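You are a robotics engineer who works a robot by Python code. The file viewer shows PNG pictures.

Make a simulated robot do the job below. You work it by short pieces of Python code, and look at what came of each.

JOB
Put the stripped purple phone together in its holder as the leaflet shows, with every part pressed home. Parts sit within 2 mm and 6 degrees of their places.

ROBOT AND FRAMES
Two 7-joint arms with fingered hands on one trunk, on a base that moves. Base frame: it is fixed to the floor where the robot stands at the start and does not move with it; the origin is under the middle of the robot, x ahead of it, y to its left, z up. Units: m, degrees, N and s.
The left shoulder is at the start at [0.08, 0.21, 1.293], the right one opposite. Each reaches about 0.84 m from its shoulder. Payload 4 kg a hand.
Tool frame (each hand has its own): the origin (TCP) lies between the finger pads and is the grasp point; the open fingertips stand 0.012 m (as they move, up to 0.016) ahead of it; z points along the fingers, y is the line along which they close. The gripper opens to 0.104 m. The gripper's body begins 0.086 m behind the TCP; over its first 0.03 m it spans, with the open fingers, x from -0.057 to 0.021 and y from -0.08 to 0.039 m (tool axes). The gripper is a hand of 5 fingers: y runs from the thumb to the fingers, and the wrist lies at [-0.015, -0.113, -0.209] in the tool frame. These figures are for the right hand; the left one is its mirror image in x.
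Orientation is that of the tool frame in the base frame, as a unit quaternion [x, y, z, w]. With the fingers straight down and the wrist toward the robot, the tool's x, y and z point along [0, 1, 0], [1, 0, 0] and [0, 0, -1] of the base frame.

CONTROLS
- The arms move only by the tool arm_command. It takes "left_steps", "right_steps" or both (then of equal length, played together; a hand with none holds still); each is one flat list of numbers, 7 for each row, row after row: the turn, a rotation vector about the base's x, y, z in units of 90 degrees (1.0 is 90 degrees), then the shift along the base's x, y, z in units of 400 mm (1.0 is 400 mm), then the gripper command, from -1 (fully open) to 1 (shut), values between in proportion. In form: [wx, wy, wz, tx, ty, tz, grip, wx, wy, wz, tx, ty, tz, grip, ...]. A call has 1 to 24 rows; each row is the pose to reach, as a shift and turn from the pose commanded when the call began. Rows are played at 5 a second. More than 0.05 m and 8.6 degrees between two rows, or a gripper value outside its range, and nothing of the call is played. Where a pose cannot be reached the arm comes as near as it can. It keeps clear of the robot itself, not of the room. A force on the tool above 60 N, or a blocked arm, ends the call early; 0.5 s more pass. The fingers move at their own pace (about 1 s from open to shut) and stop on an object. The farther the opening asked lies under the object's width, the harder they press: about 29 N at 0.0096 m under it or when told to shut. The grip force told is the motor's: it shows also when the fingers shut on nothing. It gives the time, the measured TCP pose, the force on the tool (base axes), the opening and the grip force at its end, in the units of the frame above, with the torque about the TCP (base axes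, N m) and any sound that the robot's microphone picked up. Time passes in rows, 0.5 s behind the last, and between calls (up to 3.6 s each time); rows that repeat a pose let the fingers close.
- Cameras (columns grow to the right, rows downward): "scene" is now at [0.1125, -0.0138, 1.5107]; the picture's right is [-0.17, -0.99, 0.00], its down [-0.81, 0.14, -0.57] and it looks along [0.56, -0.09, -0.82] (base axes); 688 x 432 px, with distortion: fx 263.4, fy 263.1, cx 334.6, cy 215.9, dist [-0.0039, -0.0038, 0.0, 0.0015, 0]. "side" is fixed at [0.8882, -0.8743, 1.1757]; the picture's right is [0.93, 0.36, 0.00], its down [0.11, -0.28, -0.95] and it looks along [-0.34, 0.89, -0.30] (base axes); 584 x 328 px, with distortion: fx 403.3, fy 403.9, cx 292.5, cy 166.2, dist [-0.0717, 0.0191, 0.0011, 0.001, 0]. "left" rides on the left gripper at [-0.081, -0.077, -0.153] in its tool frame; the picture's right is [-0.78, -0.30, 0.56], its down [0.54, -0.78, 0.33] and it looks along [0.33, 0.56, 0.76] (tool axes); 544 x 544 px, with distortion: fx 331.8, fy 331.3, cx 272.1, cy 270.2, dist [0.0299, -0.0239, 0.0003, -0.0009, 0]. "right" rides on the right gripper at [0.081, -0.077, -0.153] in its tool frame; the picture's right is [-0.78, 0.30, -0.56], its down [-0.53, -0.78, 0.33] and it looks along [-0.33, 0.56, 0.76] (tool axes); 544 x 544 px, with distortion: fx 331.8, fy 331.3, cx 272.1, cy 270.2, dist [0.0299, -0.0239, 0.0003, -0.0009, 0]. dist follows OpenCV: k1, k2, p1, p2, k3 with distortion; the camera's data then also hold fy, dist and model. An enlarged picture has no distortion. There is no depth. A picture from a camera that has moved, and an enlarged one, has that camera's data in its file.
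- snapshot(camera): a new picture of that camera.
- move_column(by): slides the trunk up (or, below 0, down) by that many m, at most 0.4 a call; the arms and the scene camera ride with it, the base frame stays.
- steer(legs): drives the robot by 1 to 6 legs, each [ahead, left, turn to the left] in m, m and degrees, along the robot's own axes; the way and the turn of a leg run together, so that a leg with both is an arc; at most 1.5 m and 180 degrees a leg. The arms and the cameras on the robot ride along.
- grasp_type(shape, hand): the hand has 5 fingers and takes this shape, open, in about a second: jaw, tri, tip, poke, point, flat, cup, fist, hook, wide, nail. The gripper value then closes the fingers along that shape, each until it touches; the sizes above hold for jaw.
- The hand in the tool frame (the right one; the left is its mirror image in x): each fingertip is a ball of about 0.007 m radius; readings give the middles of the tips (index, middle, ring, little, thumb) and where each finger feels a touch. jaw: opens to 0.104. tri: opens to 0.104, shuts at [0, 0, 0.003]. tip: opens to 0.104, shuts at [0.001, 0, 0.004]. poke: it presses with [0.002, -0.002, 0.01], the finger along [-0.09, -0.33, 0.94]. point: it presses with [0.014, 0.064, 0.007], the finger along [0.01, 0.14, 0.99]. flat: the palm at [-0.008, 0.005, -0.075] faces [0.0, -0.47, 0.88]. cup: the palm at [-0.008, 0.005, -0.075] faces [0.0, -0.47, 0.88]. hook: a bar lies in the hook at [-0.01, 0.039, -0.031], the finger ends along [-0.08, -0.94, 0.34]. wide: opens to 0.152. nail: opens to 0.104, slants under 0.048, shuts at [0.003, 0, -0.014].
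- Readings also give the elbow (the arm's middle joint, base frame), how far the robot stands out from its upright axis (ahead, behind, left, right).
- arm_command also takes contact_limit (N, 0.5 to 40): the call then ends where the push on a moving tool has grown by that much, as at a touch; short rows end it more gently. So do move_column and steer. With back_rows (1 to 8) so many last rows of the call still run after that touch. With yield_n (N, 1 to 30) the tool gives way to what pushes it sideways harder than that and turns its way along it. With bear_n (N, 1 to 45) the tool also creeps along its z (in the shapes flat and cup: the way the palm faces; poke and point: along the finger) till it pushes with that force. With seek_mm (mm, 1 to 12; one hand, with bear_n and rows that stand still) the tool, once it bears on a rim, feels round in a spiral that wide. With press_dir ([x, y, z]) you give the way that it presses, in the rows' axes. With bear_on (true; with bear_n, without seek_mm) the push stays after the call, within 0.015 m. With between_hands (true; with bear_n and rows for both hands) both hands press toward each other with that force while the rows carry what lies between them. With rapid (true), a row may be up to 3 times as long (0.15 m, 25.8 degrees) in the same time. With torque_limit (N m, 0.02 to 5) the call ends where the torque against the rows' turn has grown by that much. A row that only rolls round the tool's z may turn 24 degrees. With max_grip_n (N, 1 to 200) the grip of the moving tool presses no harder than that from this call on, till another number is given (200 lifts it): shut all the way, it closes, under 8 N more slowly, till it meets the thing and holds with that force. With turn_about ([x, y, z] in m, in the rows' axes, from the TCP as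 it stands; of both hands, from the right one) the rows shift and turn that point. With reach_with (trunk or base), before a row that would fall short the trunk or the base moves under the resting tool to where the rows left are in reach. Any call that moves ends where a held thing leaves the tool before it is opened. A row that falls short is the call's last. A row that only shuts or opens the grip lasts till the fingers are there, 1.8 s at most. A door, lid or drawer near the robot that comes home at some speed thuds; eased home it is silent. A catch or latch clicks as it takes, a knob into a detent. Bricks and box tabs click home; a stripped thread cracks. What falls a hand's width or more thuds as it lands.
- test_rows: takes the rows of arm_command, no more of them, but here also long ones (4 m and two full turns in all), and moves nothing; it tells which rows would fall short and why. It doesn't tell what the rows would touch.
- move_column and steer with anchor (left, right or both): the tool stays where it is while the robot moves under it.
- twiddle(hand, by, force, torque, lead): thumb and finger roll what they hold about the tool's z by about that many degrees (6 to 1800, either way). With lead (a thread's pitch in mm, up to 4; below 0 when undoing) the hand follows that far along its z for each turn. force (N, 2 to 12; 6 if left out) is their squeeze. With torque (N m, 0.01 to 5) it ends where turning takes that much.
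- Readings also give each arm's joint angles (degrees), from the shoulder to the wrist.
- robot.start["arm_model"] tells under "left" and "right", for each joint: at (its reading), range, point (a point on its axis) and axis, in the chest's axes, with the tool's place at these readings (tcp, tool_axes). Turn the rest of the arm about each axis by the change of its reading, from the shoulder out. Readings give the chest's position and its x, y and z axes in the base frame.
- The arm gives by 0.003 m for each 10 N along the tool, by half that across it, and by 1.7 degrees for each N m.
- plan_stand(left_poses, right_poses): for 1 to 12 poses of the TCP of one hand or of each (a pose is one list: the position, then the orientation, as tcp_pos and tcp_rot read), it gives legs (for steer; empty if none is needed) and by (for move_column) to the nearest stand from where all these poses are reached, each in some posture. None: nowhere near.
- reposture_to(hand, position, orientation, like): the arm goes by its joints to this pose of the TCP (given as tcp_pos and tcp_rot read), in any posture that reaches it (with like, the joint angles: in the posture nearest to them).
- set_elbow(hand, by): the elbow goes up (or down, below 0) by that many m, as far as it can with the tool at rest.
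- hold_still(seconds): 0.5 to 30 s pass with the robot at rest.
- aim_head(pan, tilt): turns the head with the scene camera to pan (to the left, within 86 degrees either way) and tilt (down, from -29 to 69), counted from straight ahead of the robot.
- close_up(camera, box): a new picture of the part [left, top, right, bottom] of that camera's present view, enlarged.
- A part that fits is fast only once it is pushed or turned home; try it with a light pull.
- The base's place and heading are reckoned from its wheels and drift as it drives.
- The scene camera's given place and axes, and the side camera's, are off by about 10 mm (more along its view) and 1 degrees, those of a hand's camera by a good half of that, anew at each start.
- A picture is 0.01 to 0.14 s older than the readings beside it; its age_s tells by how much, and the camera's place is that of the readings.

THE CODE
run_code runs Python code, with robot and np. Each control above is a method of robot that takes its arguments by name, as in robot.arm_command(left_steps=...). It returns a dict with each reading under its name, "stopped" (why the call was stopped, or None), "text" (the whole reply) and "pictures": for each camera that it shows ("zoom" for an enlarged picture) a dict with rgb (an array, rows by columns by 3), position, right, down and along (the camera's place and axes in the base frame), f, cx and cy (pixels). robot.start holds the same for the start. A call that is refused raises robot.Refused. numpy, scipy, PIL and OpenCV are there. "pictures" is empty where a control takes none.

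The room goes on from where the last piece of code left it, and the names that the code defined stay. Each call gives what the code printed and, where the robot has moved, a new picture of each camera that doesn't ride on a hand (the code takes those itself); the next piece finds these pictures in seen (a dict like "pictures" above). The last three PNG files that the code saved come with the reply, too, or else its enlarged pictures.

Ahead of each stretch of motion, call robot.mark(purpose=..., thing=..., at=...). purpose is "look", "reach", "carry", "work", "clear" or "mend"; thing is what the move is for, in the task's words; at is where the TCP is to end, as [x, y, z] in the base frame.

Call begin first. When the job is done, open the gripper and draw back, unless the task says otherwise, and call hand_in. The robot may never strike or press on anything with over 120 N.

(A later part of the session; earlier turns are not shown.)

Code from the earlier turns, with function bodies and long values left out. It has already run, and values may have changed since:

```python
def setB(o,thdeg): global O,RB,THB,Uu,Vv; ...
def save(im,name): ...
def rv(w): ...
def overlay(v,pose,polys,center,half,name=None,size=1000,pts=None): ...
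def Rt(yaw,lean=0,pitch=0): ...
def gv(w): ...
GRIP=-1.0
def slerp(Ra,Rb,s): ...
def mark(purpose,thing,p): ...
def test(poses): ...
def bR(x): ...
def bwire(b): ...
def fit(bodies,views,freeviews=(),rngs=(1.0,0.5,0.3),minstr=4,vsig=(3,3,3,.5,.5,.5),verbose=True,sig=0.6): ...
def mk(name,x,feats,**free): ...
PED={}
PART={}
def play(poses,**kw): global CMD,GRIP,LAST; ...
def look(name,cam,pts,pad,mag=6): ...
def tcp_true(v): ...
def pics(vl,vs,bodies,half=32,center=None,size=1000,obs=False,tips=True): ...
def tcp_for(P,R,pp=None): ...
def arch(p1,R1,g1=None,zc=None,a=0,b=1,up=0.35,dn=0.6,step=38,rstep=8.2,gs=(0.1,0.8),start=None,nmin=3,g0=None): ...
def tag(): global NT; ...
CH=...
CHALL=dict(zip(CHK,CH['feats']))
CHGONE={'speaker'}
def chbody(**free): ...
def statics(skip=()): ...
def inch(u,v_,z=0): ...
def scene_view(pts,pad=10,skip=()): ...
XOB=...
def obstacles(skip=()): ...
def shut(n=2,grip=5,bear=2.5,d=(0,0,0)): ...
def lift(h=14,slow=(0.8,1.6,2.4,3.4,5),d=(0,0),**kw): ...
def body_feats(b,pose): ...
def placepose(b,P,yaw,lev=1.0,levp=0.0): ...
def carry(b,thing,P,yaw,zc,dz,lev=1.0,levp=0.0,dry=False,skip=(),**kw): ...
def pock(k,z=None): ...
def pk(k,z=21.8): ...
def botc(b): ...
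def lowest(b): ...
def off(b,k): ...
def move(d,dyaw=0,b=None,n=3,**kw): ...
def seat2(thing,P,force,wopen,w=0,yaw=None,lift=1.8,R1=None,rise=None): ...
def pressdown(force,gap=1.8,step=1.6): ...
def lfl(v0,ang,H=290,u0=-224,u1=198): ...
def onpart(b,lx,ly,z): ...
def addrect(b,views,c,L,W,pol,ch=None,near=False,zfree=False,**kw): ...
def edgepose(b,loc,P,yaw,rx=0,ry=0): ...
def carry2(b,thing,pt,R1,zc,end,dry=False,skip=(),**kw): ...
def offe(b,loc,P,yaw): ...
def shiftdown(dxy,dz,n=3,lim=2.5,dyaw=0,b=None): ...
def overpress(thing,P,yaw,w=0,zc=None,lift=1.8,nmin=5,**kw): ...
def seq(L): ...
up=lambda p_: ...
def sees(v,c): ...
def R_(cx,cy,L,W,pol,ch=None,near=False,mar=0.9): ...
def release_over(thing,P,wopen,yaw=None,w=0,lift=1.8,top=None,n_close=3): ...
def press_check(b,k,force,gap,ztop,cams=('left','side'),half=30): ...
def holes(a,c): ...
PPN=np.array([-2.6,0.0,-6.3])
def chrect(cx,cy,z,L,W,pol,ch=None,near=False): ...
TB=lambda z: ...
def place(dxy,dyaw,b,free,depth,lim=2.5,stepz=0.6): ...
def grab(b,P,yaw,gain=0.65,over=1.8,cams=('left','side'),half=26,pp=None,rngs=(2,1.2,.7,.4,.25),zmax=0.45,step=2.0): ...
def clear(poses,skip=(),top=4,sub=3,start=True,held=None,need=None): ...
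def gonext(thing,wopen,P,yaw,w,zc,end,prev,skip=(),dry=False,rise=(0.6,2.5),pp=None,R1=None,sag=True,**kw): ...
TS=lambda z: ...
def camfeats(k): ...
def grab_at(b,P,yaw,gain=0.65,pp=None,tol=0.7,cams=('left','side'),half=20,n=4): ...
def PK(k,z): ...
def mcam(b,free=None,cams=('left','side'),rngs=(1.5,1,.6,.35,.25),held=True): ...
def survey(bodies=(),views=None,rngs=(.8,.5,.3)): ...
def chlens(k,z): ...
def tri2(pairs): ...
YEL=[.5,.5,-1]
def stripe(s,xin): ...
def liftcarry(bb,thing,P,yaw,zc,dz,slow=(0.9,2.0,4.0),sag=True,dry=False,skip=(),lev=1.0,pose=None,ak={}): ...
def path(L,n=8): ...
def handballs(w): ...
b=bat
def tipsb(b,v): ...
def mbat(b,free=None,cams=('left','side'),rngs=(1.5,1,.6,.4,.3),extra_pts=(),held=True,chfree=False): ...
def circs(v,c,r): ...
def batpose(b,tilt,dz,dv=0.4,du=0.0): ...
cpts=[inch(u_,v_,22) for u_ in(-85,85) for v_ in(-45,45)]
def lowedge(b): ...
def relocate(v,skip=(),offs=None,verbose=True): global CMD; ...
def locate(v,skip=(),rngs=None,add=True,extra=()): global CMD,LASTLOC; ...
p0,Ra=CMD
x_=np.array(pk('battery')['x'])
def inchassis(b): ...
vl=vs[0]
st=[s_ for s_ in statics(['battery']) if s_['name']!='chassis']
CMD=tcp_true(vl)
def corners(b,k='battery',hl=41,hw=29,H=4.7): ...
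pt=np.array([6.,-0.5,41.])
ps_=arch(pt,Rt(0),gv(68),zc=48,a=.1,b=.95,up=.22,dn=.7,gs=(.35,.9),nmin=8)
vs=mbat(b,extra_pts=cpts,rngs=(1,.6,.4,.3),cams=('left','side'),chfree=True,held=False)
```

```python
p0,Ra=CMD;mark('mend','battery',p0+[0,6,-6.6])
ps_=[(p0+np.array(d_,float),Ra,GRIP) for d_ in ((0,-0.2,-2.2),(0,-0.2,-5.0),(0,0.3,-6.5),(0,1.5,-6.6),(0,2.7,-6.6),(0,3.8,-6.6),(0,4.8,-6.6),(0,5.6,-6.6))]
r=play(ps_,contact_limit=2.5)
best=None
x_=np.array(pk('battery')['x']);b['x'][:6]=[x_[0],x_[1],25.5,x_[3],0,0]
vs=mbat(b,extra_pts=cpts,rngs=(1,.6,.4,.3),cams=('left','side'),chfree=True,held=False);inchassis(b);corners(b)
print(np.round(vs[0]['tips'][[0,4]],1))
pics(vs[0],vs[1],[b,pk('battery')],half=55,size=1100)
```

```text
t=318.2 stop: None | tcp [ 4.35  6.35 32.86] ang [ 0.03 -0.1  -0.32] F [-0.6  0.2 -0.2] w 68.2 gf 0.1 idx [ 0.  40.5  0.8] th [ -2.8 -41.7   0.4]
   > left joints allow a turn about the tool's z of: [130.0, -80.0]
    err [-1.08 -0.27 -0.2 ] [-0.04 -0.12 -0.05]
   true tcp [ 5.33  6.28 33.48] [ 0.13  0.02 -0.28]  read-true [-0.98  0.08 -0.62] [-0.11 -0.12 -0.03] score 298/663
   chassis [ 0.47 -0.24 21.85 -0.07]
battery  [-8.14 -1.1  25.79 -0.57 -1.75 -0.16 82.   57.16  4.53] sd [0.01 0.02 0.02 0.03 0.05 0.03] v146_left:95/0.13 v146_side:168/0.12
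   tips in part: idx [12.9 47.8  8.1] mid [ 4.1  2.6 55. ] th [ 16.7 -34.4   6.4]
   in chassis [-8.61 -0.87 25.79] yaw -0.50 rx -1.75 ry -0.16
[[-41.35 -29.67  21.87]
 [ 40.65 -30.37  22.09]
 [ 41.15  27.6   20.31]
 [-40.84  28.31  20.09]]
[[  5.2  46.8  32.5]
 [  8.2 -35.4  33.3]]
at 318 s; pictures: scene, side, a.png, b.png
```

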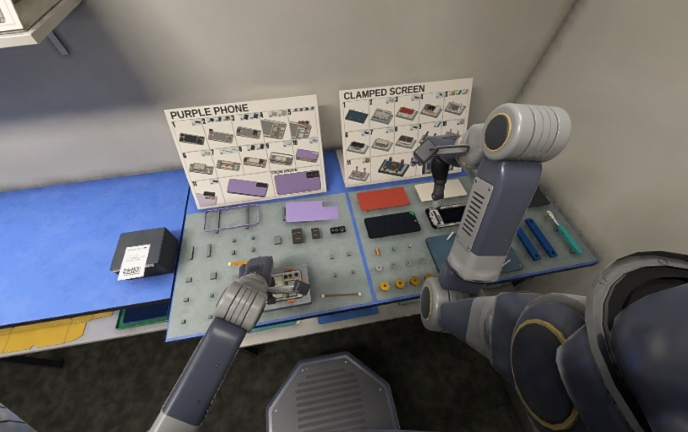

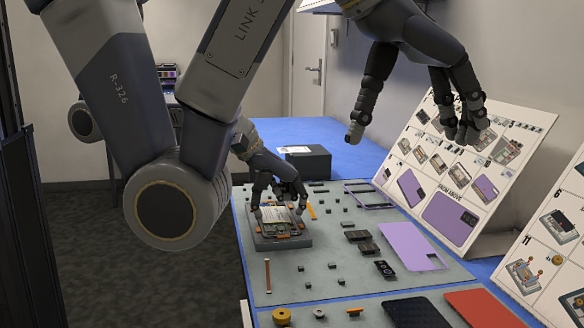

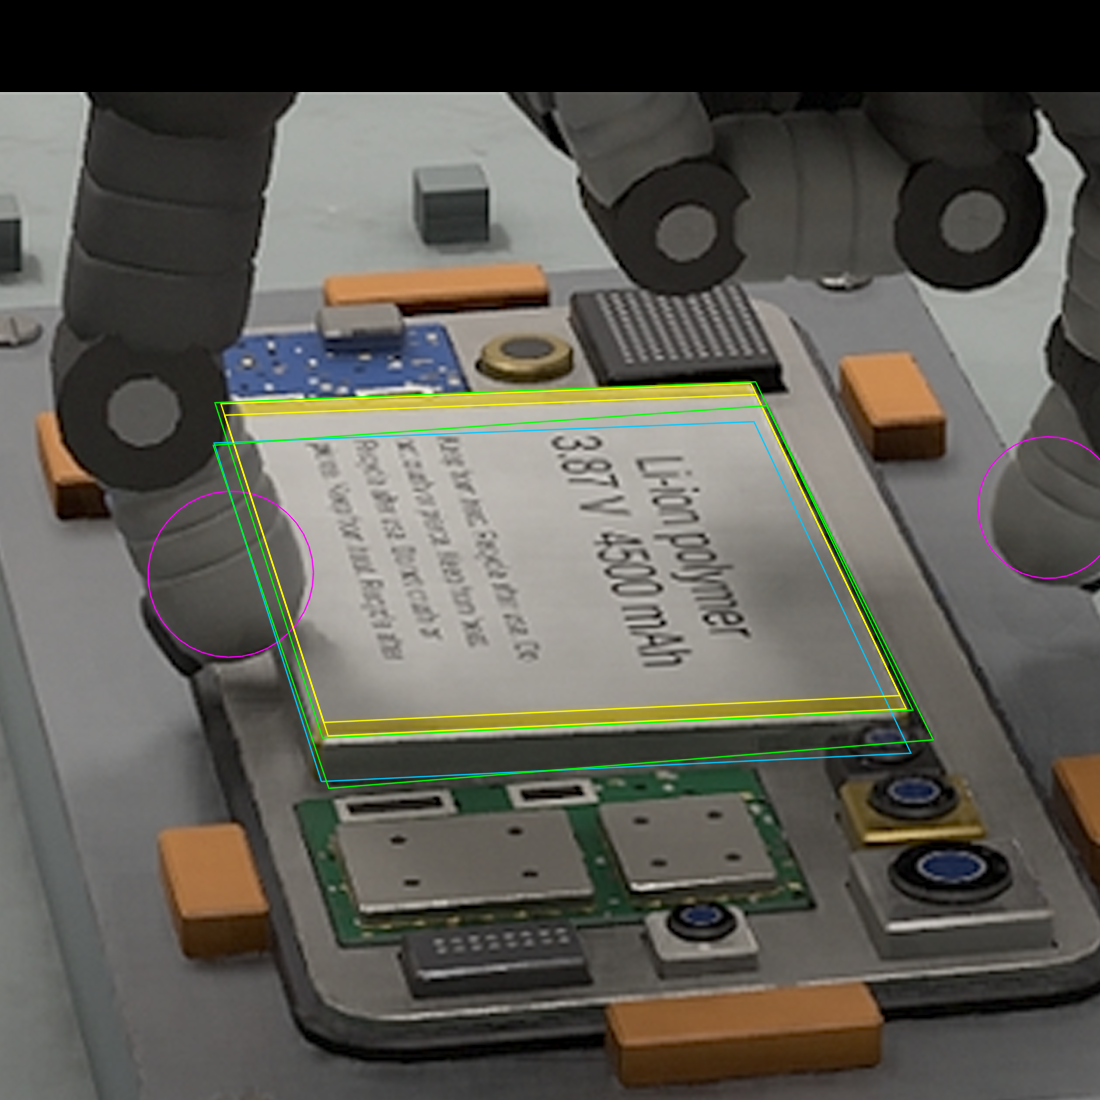

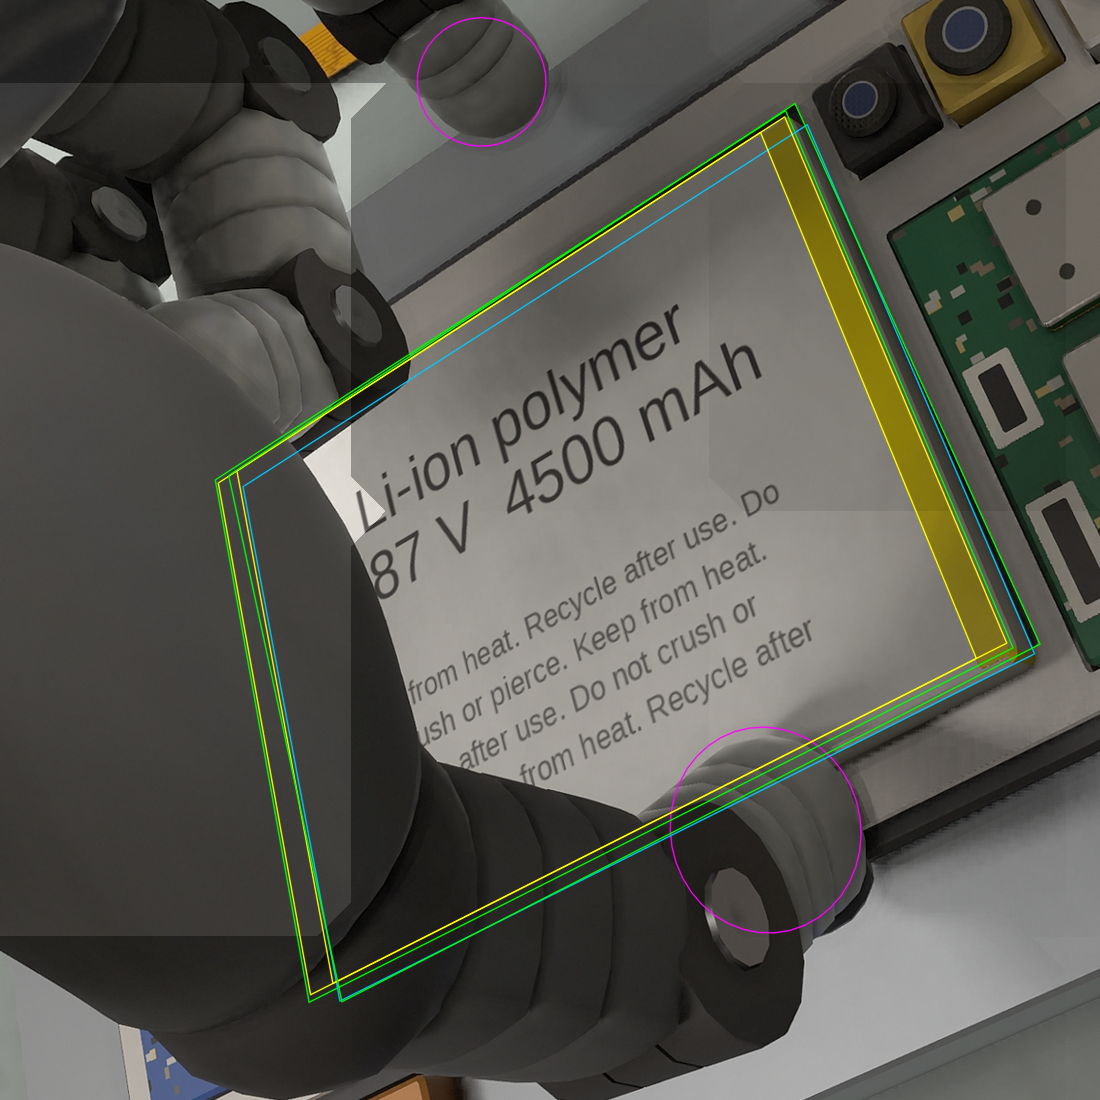

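```python
p0,Ra=CMD
ps_=[(p0+np.array(d_,float),Ra,GRIP) for d_ in ((0,0.7,-0.3),(0,1.4,-0.6),(0,2.0,-0.8),(0,2.5,-0.9))]
r=play(ps_,contact_limit=2.5)
x_=np.array(pk('battery')['x']);b['x'][:6]=[x_[0],x_[1],25.4,x_[3],0,0]
vs=mbat(b,extra_pts=cpts,rngs=(1,.6,.4,.3),cams=('left','side'),chfree=True,held=False);inchassis(b);corners(b)
print(np.round(vs[0]['tips'][[0,4]],1))
pics(vs[0],vs[1],[b,pk('battery')],half=55,size=1100)
```

```text
t=319.5 stop: None | tcp [ 6.58  8.6  32.46] ang [ 0.03 -0.1  -0.32] F [-1.1 -0.7  0.6] w 67.2 gf 0.1 idx [ 0.  40.5  0.8] th [ -1.4 -41.4   0.4]
   > left_touch: [-, -, -, -, [-0.0008, -0.0377, 0.0066]]
   > left joints allow a turn about the tool's z of: [130.0, -80.0]
    err [ 1.23 -0.19 -0.15] [-0.01 -0.11 -0.1 ]
   true tcp [ 6.3   9.14 32.14] [ 0.16  0.03 -0.24]  read-true [ 0.28 -0.54  0.32] [-0.13 -0.13 -0.08] score 298/688
   chassis [ 0.48 -0.2  21.85 -0.12]
battery  [-8.01  0.09 24.99 -0.03 -0.01 -0.15 82.   57.16  4.53] sd [0.01 0.03 0.02 0.03 0.07 0.03] v147_left:86/0.11 v147_side:182/0.12
   tips in part: idx [14.2 49.5  6.1] mid [ 5.   5.9 54.3] th [ 15.9 -32.3   6.9]
   in chassis [-8.49  0.27 24.99] yaw 0.09 rx -0.01 ry -0.15
[[-40.93 -28.82  20.19]
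 [ 41.07 -28.69  20.4 ]
 [ 40.98  29.31  20.4 ]
 [-41.02  29.18  20.18]]
[[  6.2  49.6  31.2]
 [  7.8 -32.3  31.9]]
at 320 s; pictures: scene, side, a.png, b.png
```

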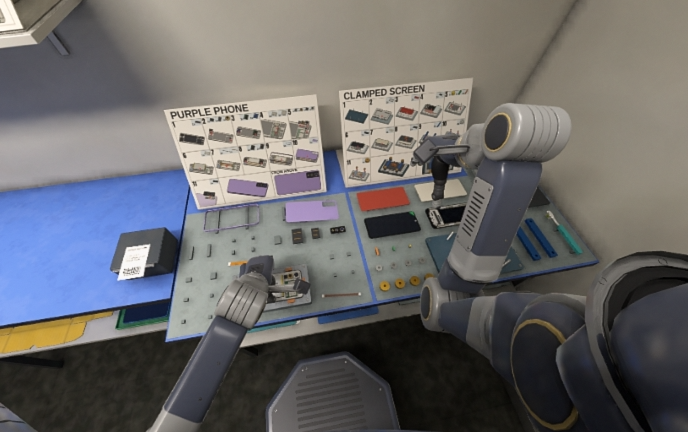

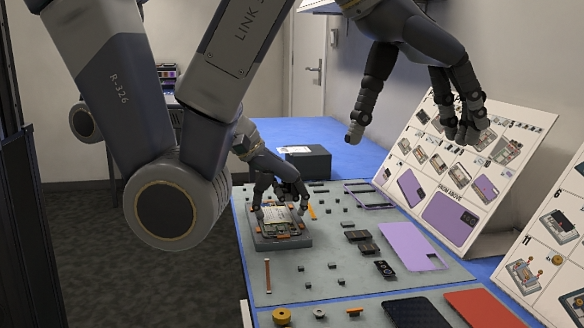

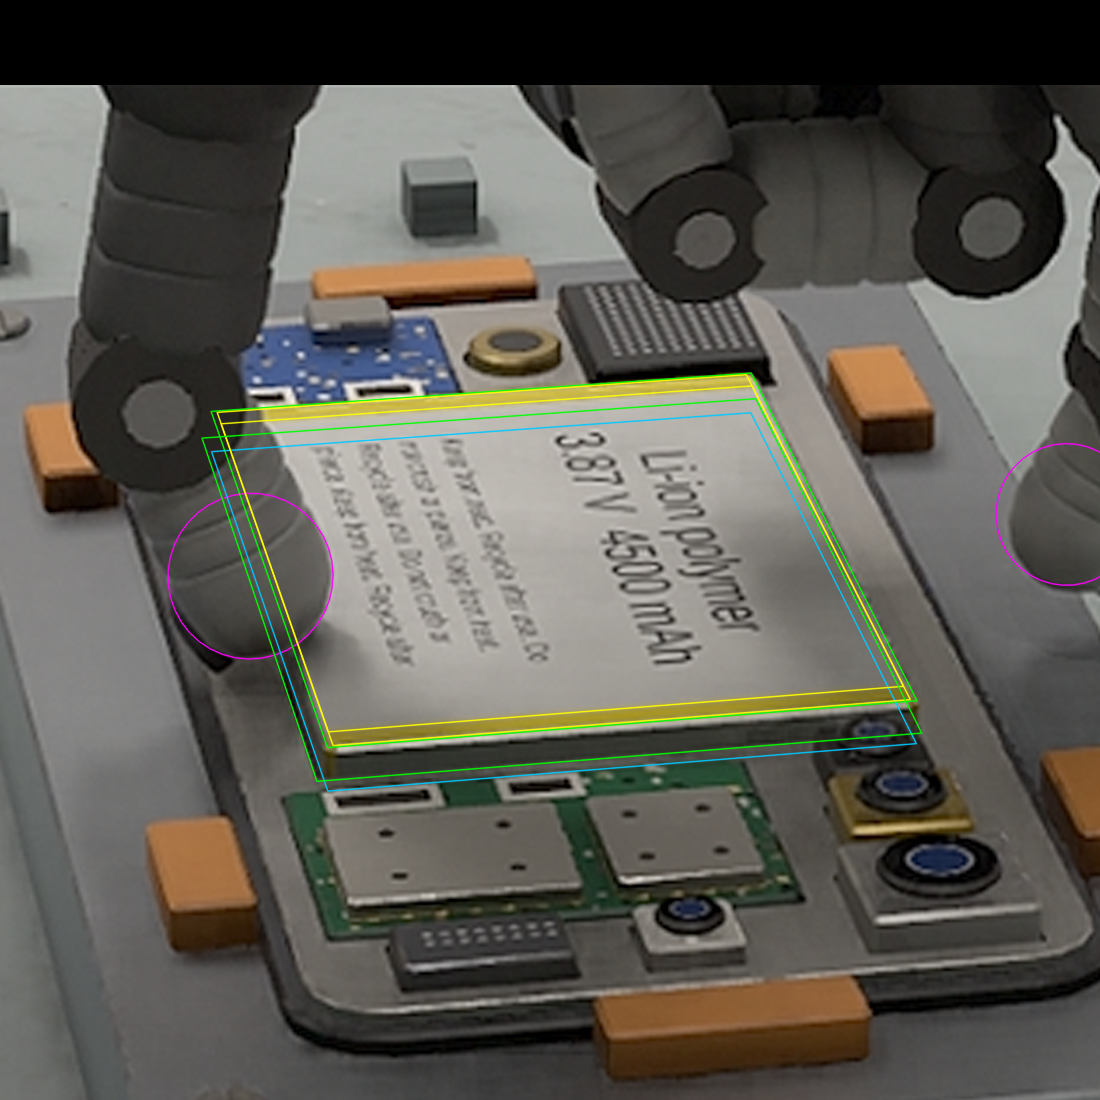

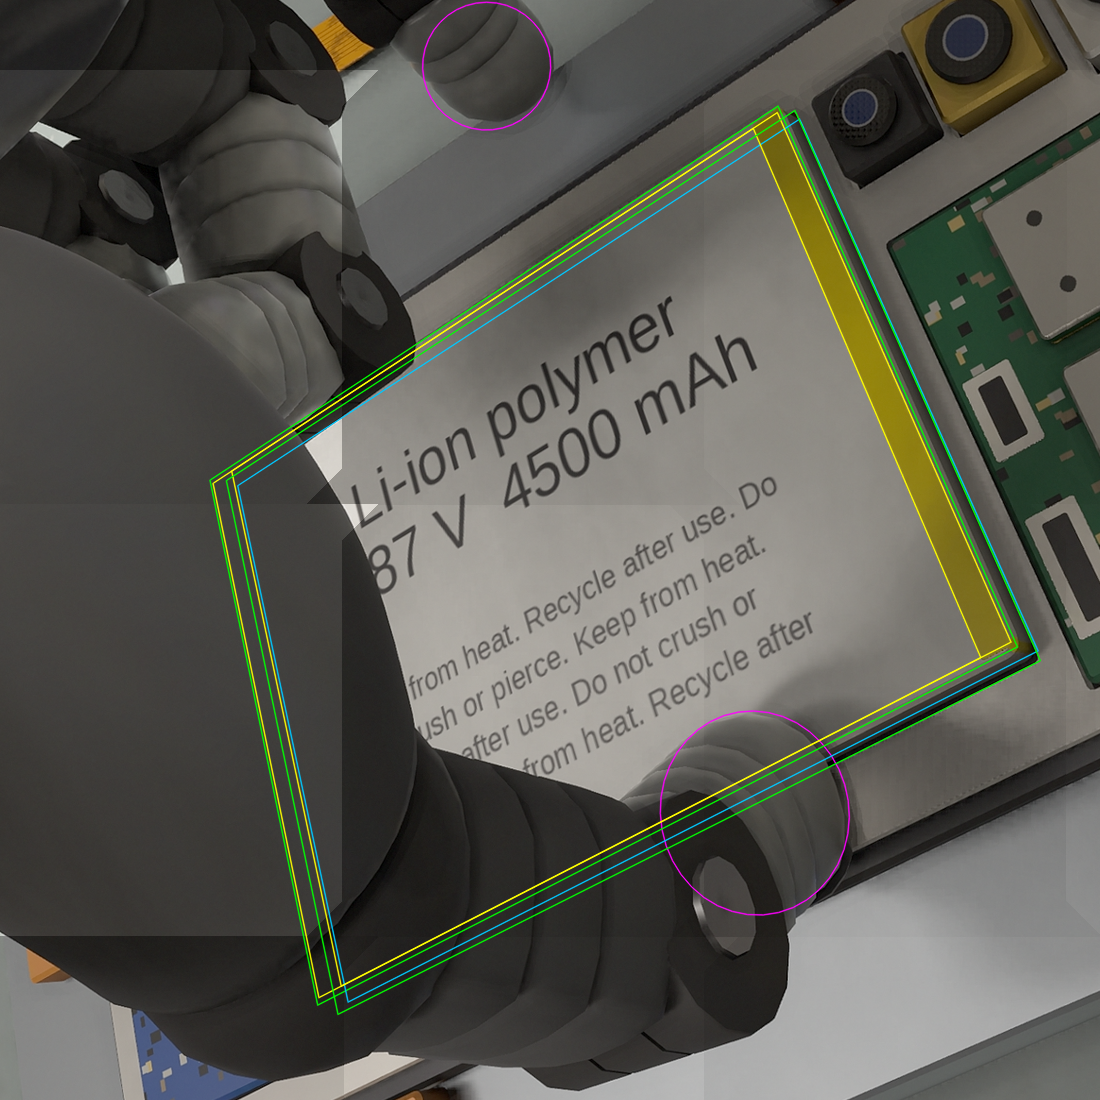

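```python
XOB['batP']=(b['x'][0],b['x'][1],0,82,58,0,25.0)
PO=[np.array([u,v_,z]) for u in(-122,-12) for v_ in(80,106) for z in(0,5)];PBn=[np.array([u,v_,z]) for u in(120,230) for v_ in(-60,-33) for z in(0,5)]
vO_sd=look(tag()+'_side','side',PO,5);vO_sc=scene_view(PO,8);vB_sd=look(tag()+'_side','side',PBn,5);vB_sc=scene_view(PBn,8)
A=overlay(vO_sd,vO_sd['pose'],[],np.array([-66,93,1.]),32,None,800);B=overlay(vB_sd,vB_sd['pose'],[],np.array([175,-46,1.]),38,None,800)
save(np.hstack([A,B]),'a.png')
C=overlay(vO_sc,vO_sc['pose'],[],np.array([-66,93,1.]),60,None,1500)[500:1000];D=overlay(vB_sc,vB_sc['pose'],[],np.array([175,-46,1.]),60,None,1500)[500:1000]
save(np.vstack([C,D]),'b.png')
```

```text
view v149_scene [-1.4  -0.93  0.7  -0.07 -0.03 -0.09] sd [0.33 0.3  0.33 0.03 0.03 0.01] inl 764/776 med 0.11
view v151_scene [-0.23 -1.22 -0.35 -0.    0.06 -0.04] sd [0.75 0.62 0.53 0.06 0.06 0.04] inl 298/302 med 0.16
at 320 s; pictures: a.png, b.png
```

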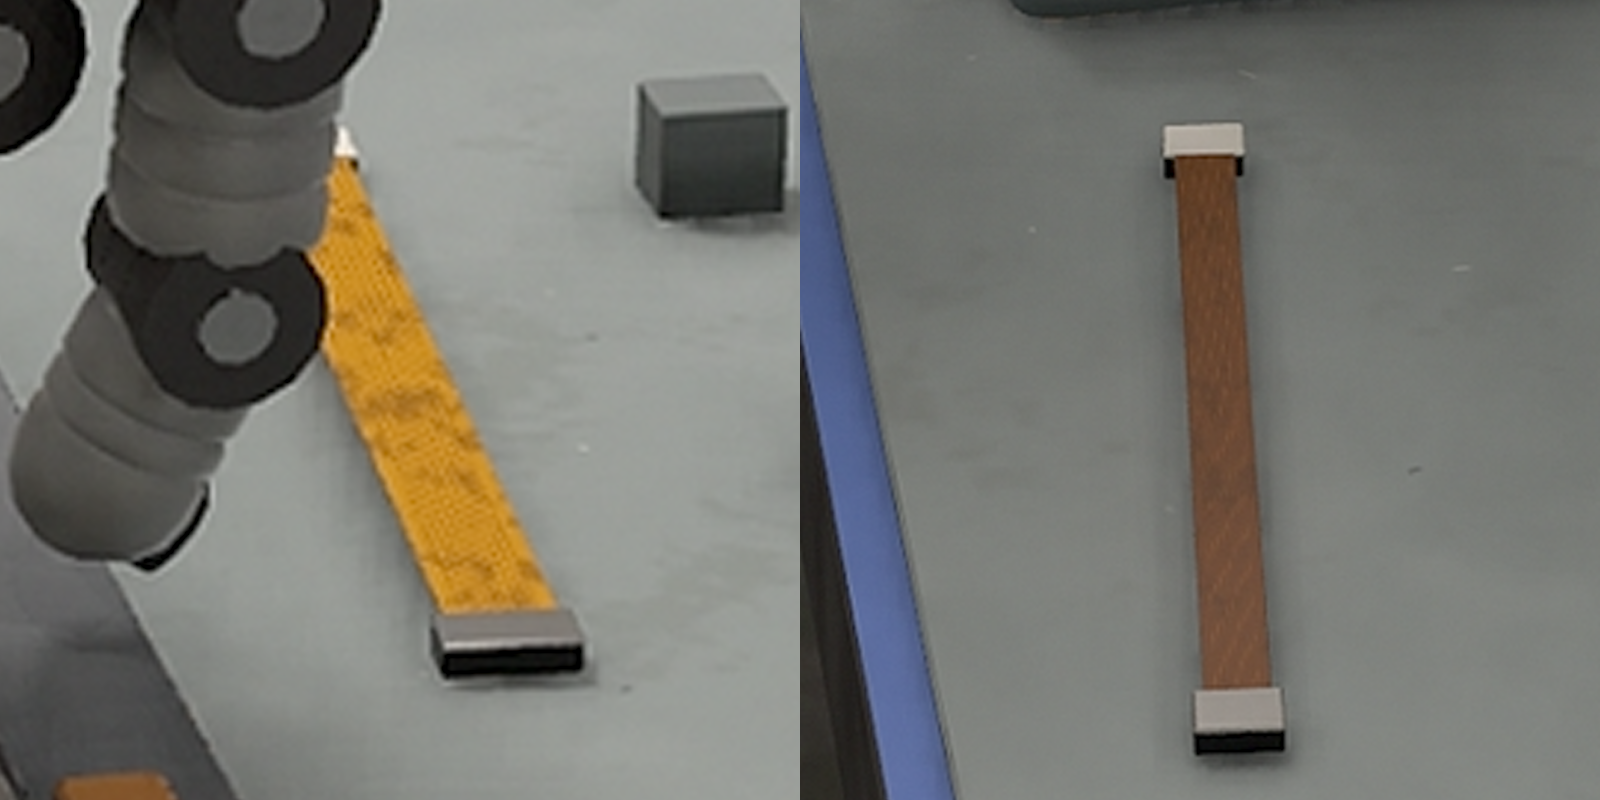

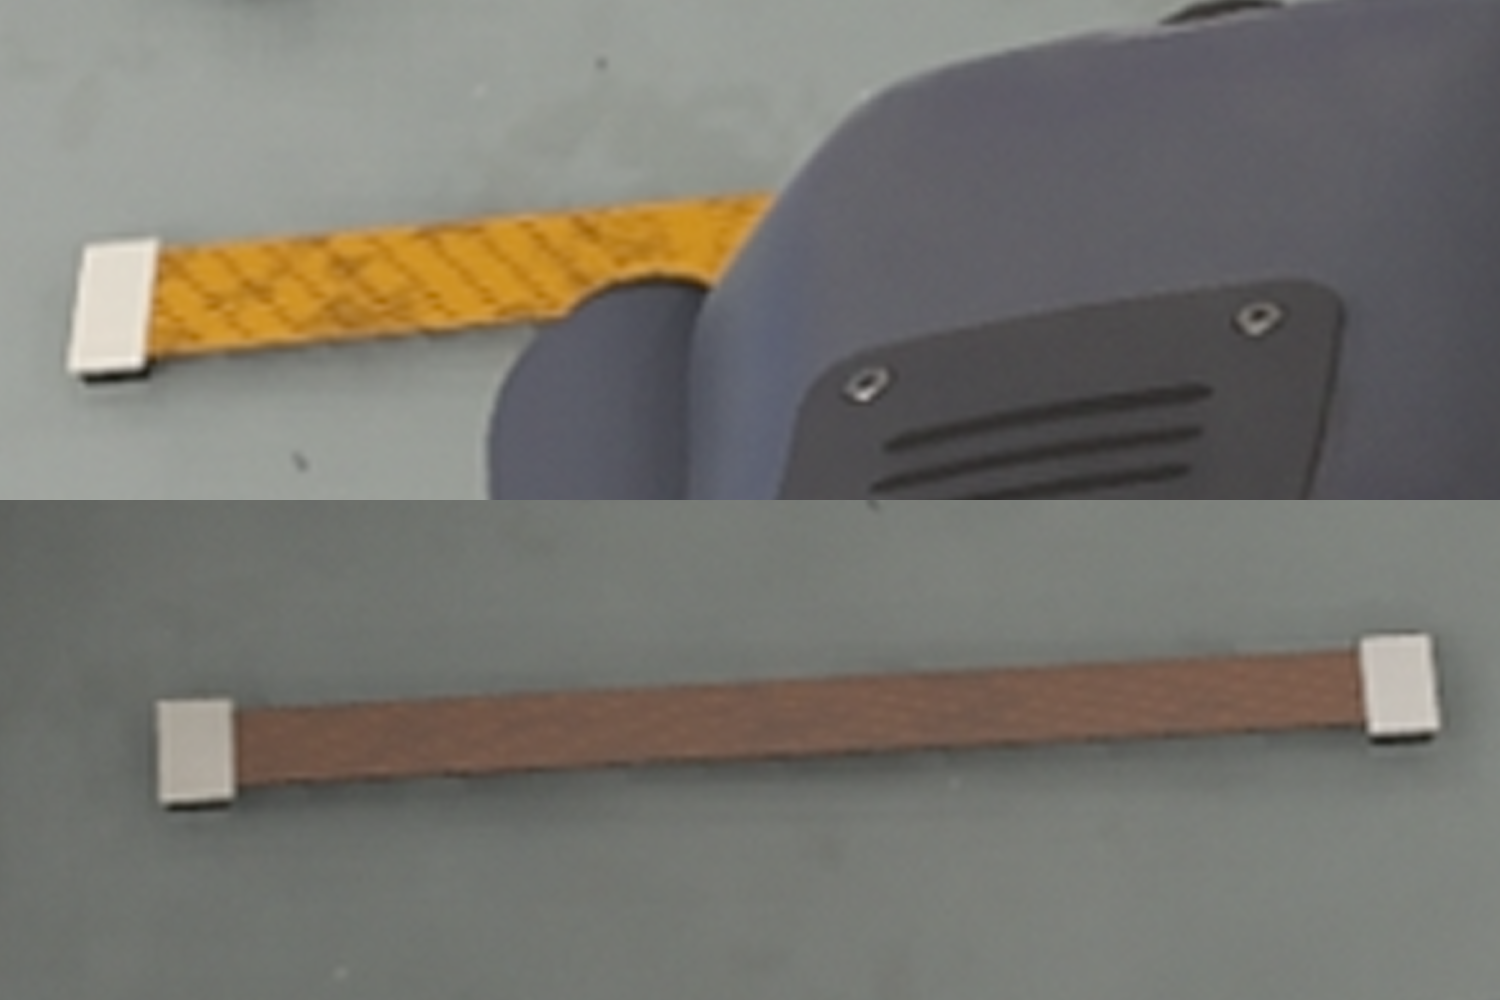

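```python
overlay(vB_sd,vB_sd['pose'],[],np.array([175,-46,1.]),38,None,800);overlay(vB_sc,vB_sc['pose'],[],np.array([175,-46,1.]),60,None,1500)
prs=[((363,125),(158,804)),((443,123),(156,701)),((363,156),(236,802)),((444,155),(234,699)),((393,690),(1366,736)),((483,687),(1359,637)),((393,733),(1440,733)),((486,730),(1432,634))]
Q=[]
for a,c in prs:
    X,e=tri2([(vB_sd,a),(vB_sc,c)]);Q.append(X);print(np.round(X,2),np.round(e,2))
Q=np.array(Q);c1=Q[:4].mean(0);c2=Q[4:].mean(0);print(np.round((c1+c2)/2,2),np.linalg.norm(c2-c1),np.degrees(np.arctan2(*(c2-c1)[[1,0]])))
for k in('cMn','cMni','cMw','cMwi','cSn','cSni','cSw','cSwi'): print(k,{a:(np.round(v_,2) if not isinstance(v_,(str,type(None))) else v_) for a,v_ in CHALL[k][1].items()})
```

```text
[127.72 -42.51   2.92] [0.05 0.05]
[128.78 -34.42   2.9 ] [0.02 0.02]
[133.85 -43.45   3.02] [0.08 0.08]
[134.95 -35.33   2.91] [0. 0.]
[223.5  -54.1    2.97] [0.02 0.02]
[224.72 -46.26   3.07] [0.02 0.02]
[229.41 -54.93   2.75] [0.1 0.1]
[230.6  -46.97   2.78] [0.03 0.03]
[179.19 -44.75   2.91] 96.43738349258079 -6.929601628579733
Traceback (most recent call last):
  File "code201", line 7, in <module>
    for k in('cMn','cMni','cMw','cMwi','cSn','cSni','cSw','cSwi'): print(k,{a:(np.round(v_,2) if not isinstance(v_,(str,type(None))) else v_) for a,v_ in CHALL[k][1].items()})
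                                                                               ~~~~~~~~^^^^^^
numpy._core._exceptions._UFuncOutputCastingError: Cannot cast ufunc 'multiply' output from dtype('float64') to dtype('bool') with casting rule 'same_kind'
at 320 s; pictures: none, as the robot has not moved
```

```python
for k in('cMn','cMw','cSn','cSw'): print(k,np.round(CHALL[k][1]['c'],2),round(CHALL[k][1]['L'],2),round(CHALL[k][1]['W'],2))
RED=[1,-.5,-.5]
def cabfeats(Wp,Wr,zr):
    F=[('rect',dict(c=np.array([s*48.25,0,0.]),L=6.0,W=Wp,pol=1,step=0.7,mar=0.7,sides=sd)) for s,sd in((-1,'lbt'),(1,'rbt'))]
    F.append(('rect',dict(c=np.array([0,0,0.]),L=90.5,W=Wr,pol=1,ch=RED,step=0.7,mar=0.8,sides='lr')))
    F.append(('rect',dict(c=np.array([0,0,zr]),L=90.5,W=Wr,pol=1,ch=RED,step=2,mar=2,sides='bt')))
    return F
cb=mk('cabB',[179.2,-44.75,2.92,-6.93,0,0,102.5,8,2.9],cabfeats(8,6,-0.4)[:3],u=1,v=1,z=.5,yaw=1,ry=.3)
fit([cb],[vB_sd,vB_sc],rngs=(.8,.5,.3),minstr=2)
rb=mk('rib',list(cb['x'][:6])+[90,6,0],[('top',dict(pol=1,ch=RED,step=1.5,mar=2,sides='bt'))],v=.5,z=1,W=1);fit([rb],[vB_sd,vB_sc],rngs=(.8,.5,.3),minstr=1.5)
A=overlay(vB_sd,vB_sd['pose'],bwire(cb),onpart(cb,48,0,-1),9,None,700);B=overlay(vB_sd,vB_sd['pose'],bwire(cb),onpart(cb,-48,0,-1),9,None,700)
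C=overlay(vB_sc,vB_sc['pose'],bwire(cb),onpart(cb,48,0,-1),9,None,700);D=overlay(vB_sc,vB_sc['pose'],bwire(cb),onpart(cb,-48,0,-1),9,None,700)
save(np.vstack([np.hstack([B,A]),np.hstack([D,C])]),'a.png')
```

```text
cMn [39.5 -9.   0.9] 5 8
cMw [ 39.5 -24.    0.9] 5 11
cSn [-57.   -9.    0.9] 5 8
cSw [-57.  -24.    0.9] 5 11
cabB     [179.17 -44.64   2.93  -6.86   0.     0.04 102.5    8.     2.9 ] sd [0.05 0.03 0.05 0.04 0.04] v150_side:55/0.23 v151_scene:62/0.22
rib      [179.17 -44.84   3.57  -6.86   0.     0.04  90.     5.94   0.  ] sd [0.02 0.12 0.03] v150_side:116/0.18 v151_scene:116/0.10
at 320 s; pictures: a.png
```

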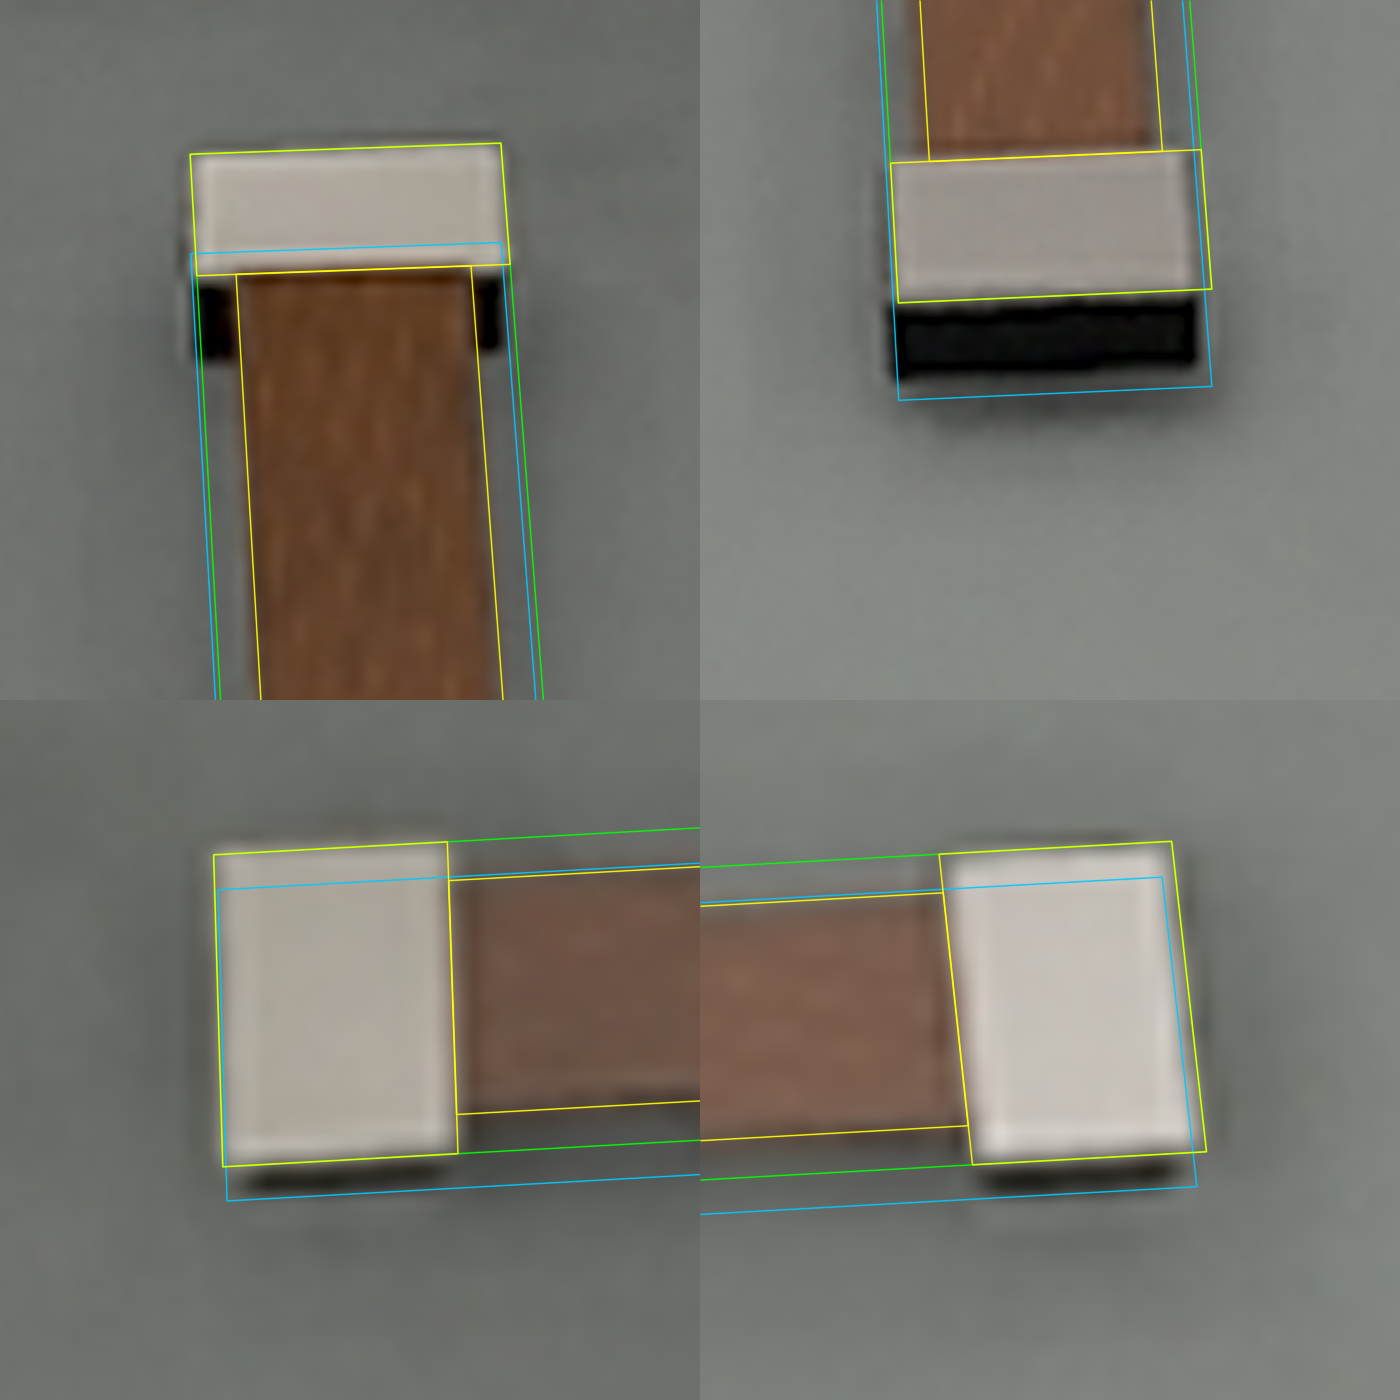

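```python
cb['feats']=cabfeats(8,6,-0.3);cb['x'][8]=2.5;PART['cabB']=cb;cb['free']={}
p0,Ra=CMD;R1=Rt(0);pe=tcp_for(np.array([-8.0,0,25.0]),R1,PPN);mark('work','battery',pe)
L=[(p0+[0,-0.6,2.5],67),(p0+[-1.5,-2,6.0],62),(np.r_[p0[:2]*.65+pe[:2]*.35,p0[2]+6.5],42),(np.r_[p0[:2]*.3+pe[:2]*.7,p0[2]+4],22),(np.r_[pe[:2],p0[2]-0.5],9),(pe+[0,0,8],9),(pe+[0,0,4],9)]
L+=[(pe+[0,0,2-1.6*i],9) for i in range(0,8)]
ps_=[(p_,slerp(Ra,R1,min(1,i/3)),gv(w_)) for i,(p_,w_) in enumerate(L)]
r=play(ps_,contact_limit=12,max_grip_n=5)
print([l for l in r['text'].split('\n') if 'heard' in l])
F=RB.T@np.array(r['left_wrist_force'])
vs=mbat(b,extra_pts=cpts,rngs=(1,.6,.4,.3),cams=('left','side'),chfree=True,held=False);inchassis(b);corners(b)
pics(vs[0],vs[1],[b,pk('battery')],half=55,size=1000)
```

```text
t=323.3 stop: stopped in row 15 (left hand): the force on the tool changed by as much as was asked; the commanded pose now lies on the row's line, as far along as the tool got | tcp [-10.73   1.06  19.24] ang [ 0.02 -0.64  0.62] F [ 1.4 -1.1  4.1] w 8.9 gf 0.2 idx [ -2.8  12.5 -13. ] th [ -0.9 -12.  -13.8]
   > left_touch: [[-0.0082, 0.0092, -0.0059], -, -, -, -]
   > left joints allow a turn about the tool's z of: [130.0, -90.0]
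   > stopped in row 15 (left hand): the force on the tool changed by as much as was asked; the commanded pose now lies on the row's line, as far along as the tool got
    err [-0.13  1.06  9.74] [ 0.62 -0.64  0.03]
[]
   true tcp [-10.61   1.24  19.04] [ 0.03 -0.27  0.72]  read-true [-0.12 -0.18  0.2 ] [-0.   -0.37 -0.09] score 329/675
   chassis [ 0.29 -0.18 21.85  0.01]
battery  [-8.04 -0.12 24.91 -0.42  1.23 -0.51 82.   57.16  4.53] sd [0.01 0.02 0.04 0.02 0.05 0.04] v152_left:110/0.15 v152_side:126/0.47
   tips in part: idx [ 0.1 13.9  7. ] mid [-11.9  -1.7  41.4] th [ -1.6 -10.7   8. ]
   in chassis [-8.34  0.06 24.91] yaw -0.43 rx 1.23 ry -0.51
[[-41.   -28.54  19.22]
 [ 40.99 -29.17  19.96]
 [ 41.42  28.81  21.2 ]
 [-40.57  29.44  20.46]]
at 323 s; pictures: scene, side, a.png, b.png
```

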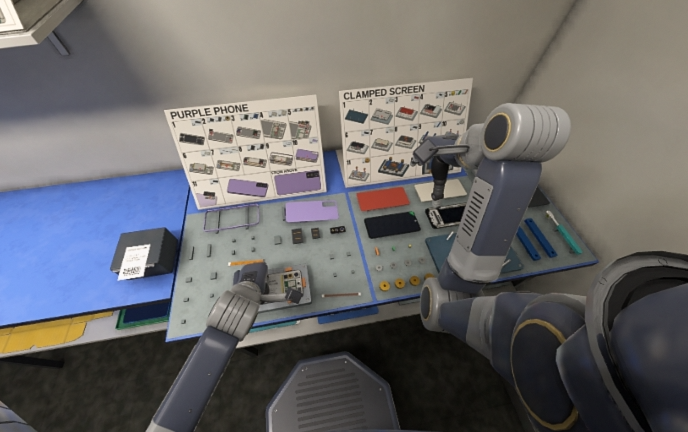

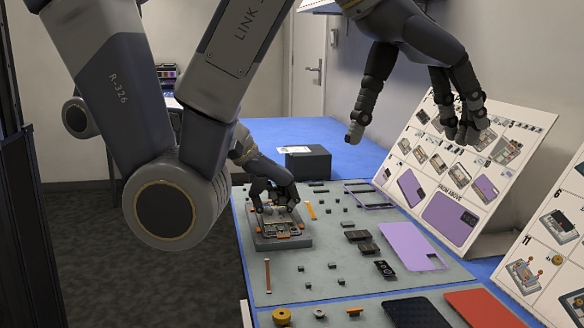

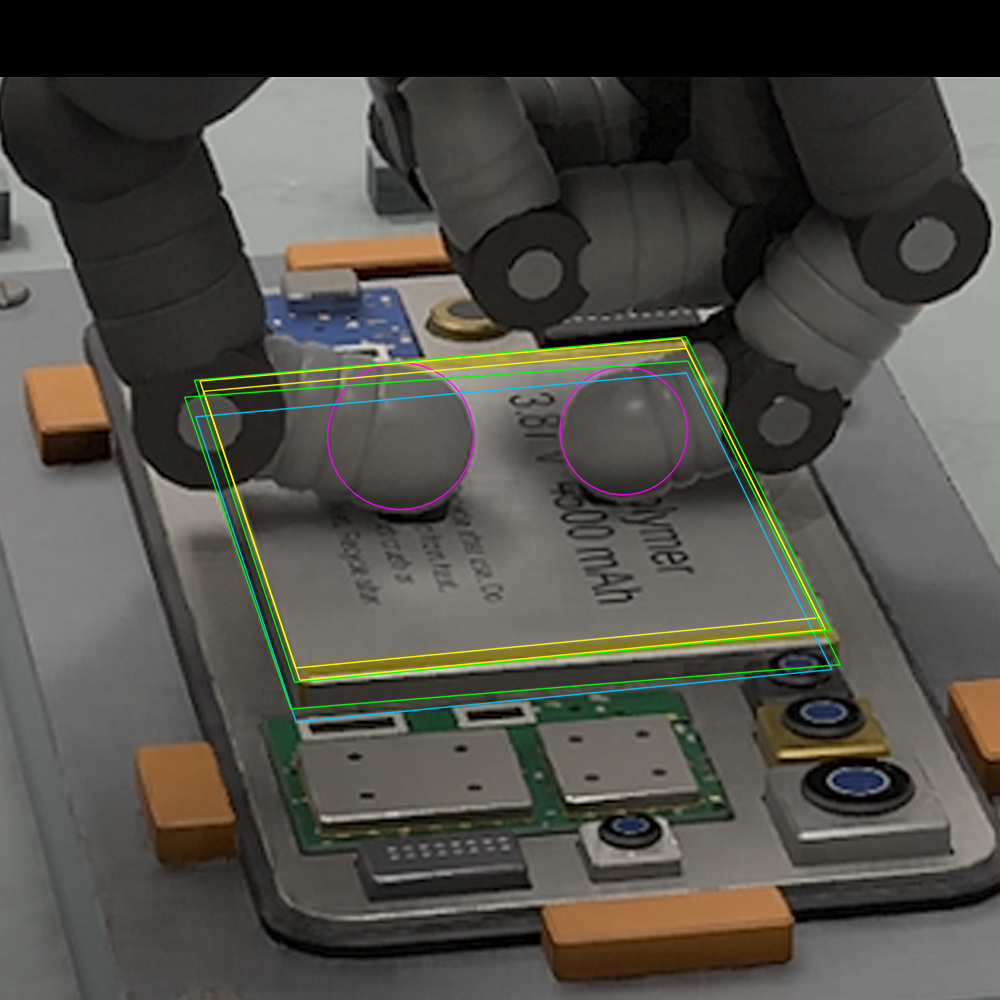

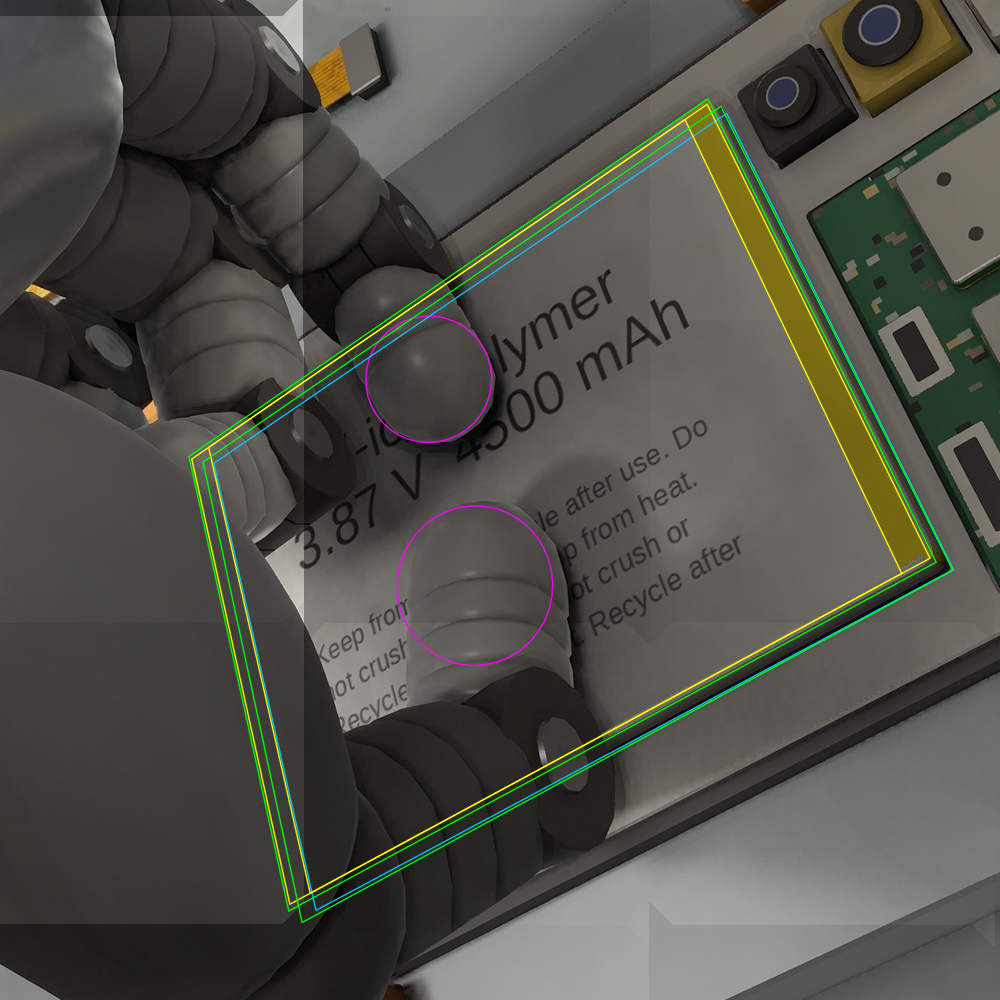

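```python
x_=np.array(pk('battery')['x']);b['x'][:6]=[x_[0],x_[1],25.0,x_[3],0,0]
CHALL['batS']=('rect',dict(c=np.array([-8.5,0.15,25.0-21.85]),L=75.2,W=56,pol=-1,ch=YEL,sides='lr',step=1.5,mar=2))
print(PED['pK']['feats'],PED['pK']['x'])
P4=[np.array([u,v_,z]) for u in(155,240) for v_ in(-5,85) for z in(0,12)]
vsd=look(tag()+'_side','side',P4,5);vsc=scene_view(P4,10)
overlay(vsd,vsd['pose'],[],np.array([195,40,4.]),50,'a.png',1000,None)
overlay(vsc,vsc['pose'],[],np.array([195,40,4.]),50,'b.png',1000,None);
```

```text
[('top', {})] [222.82305760543568, 68.0371716590191, 6.590968149316662, 0.0, 0.0, 0.0, 9.452758329802094, 9.608079025795186, 7.0]
view v154_scene [-0.26 -1.54  0.01 -0.    0.09 -0.07] sd [0.66 0.59 0.36 0.05 0.05 0.02] inl 434/440 med 0.16
at 323 s; pictures: a.png, b.png
```

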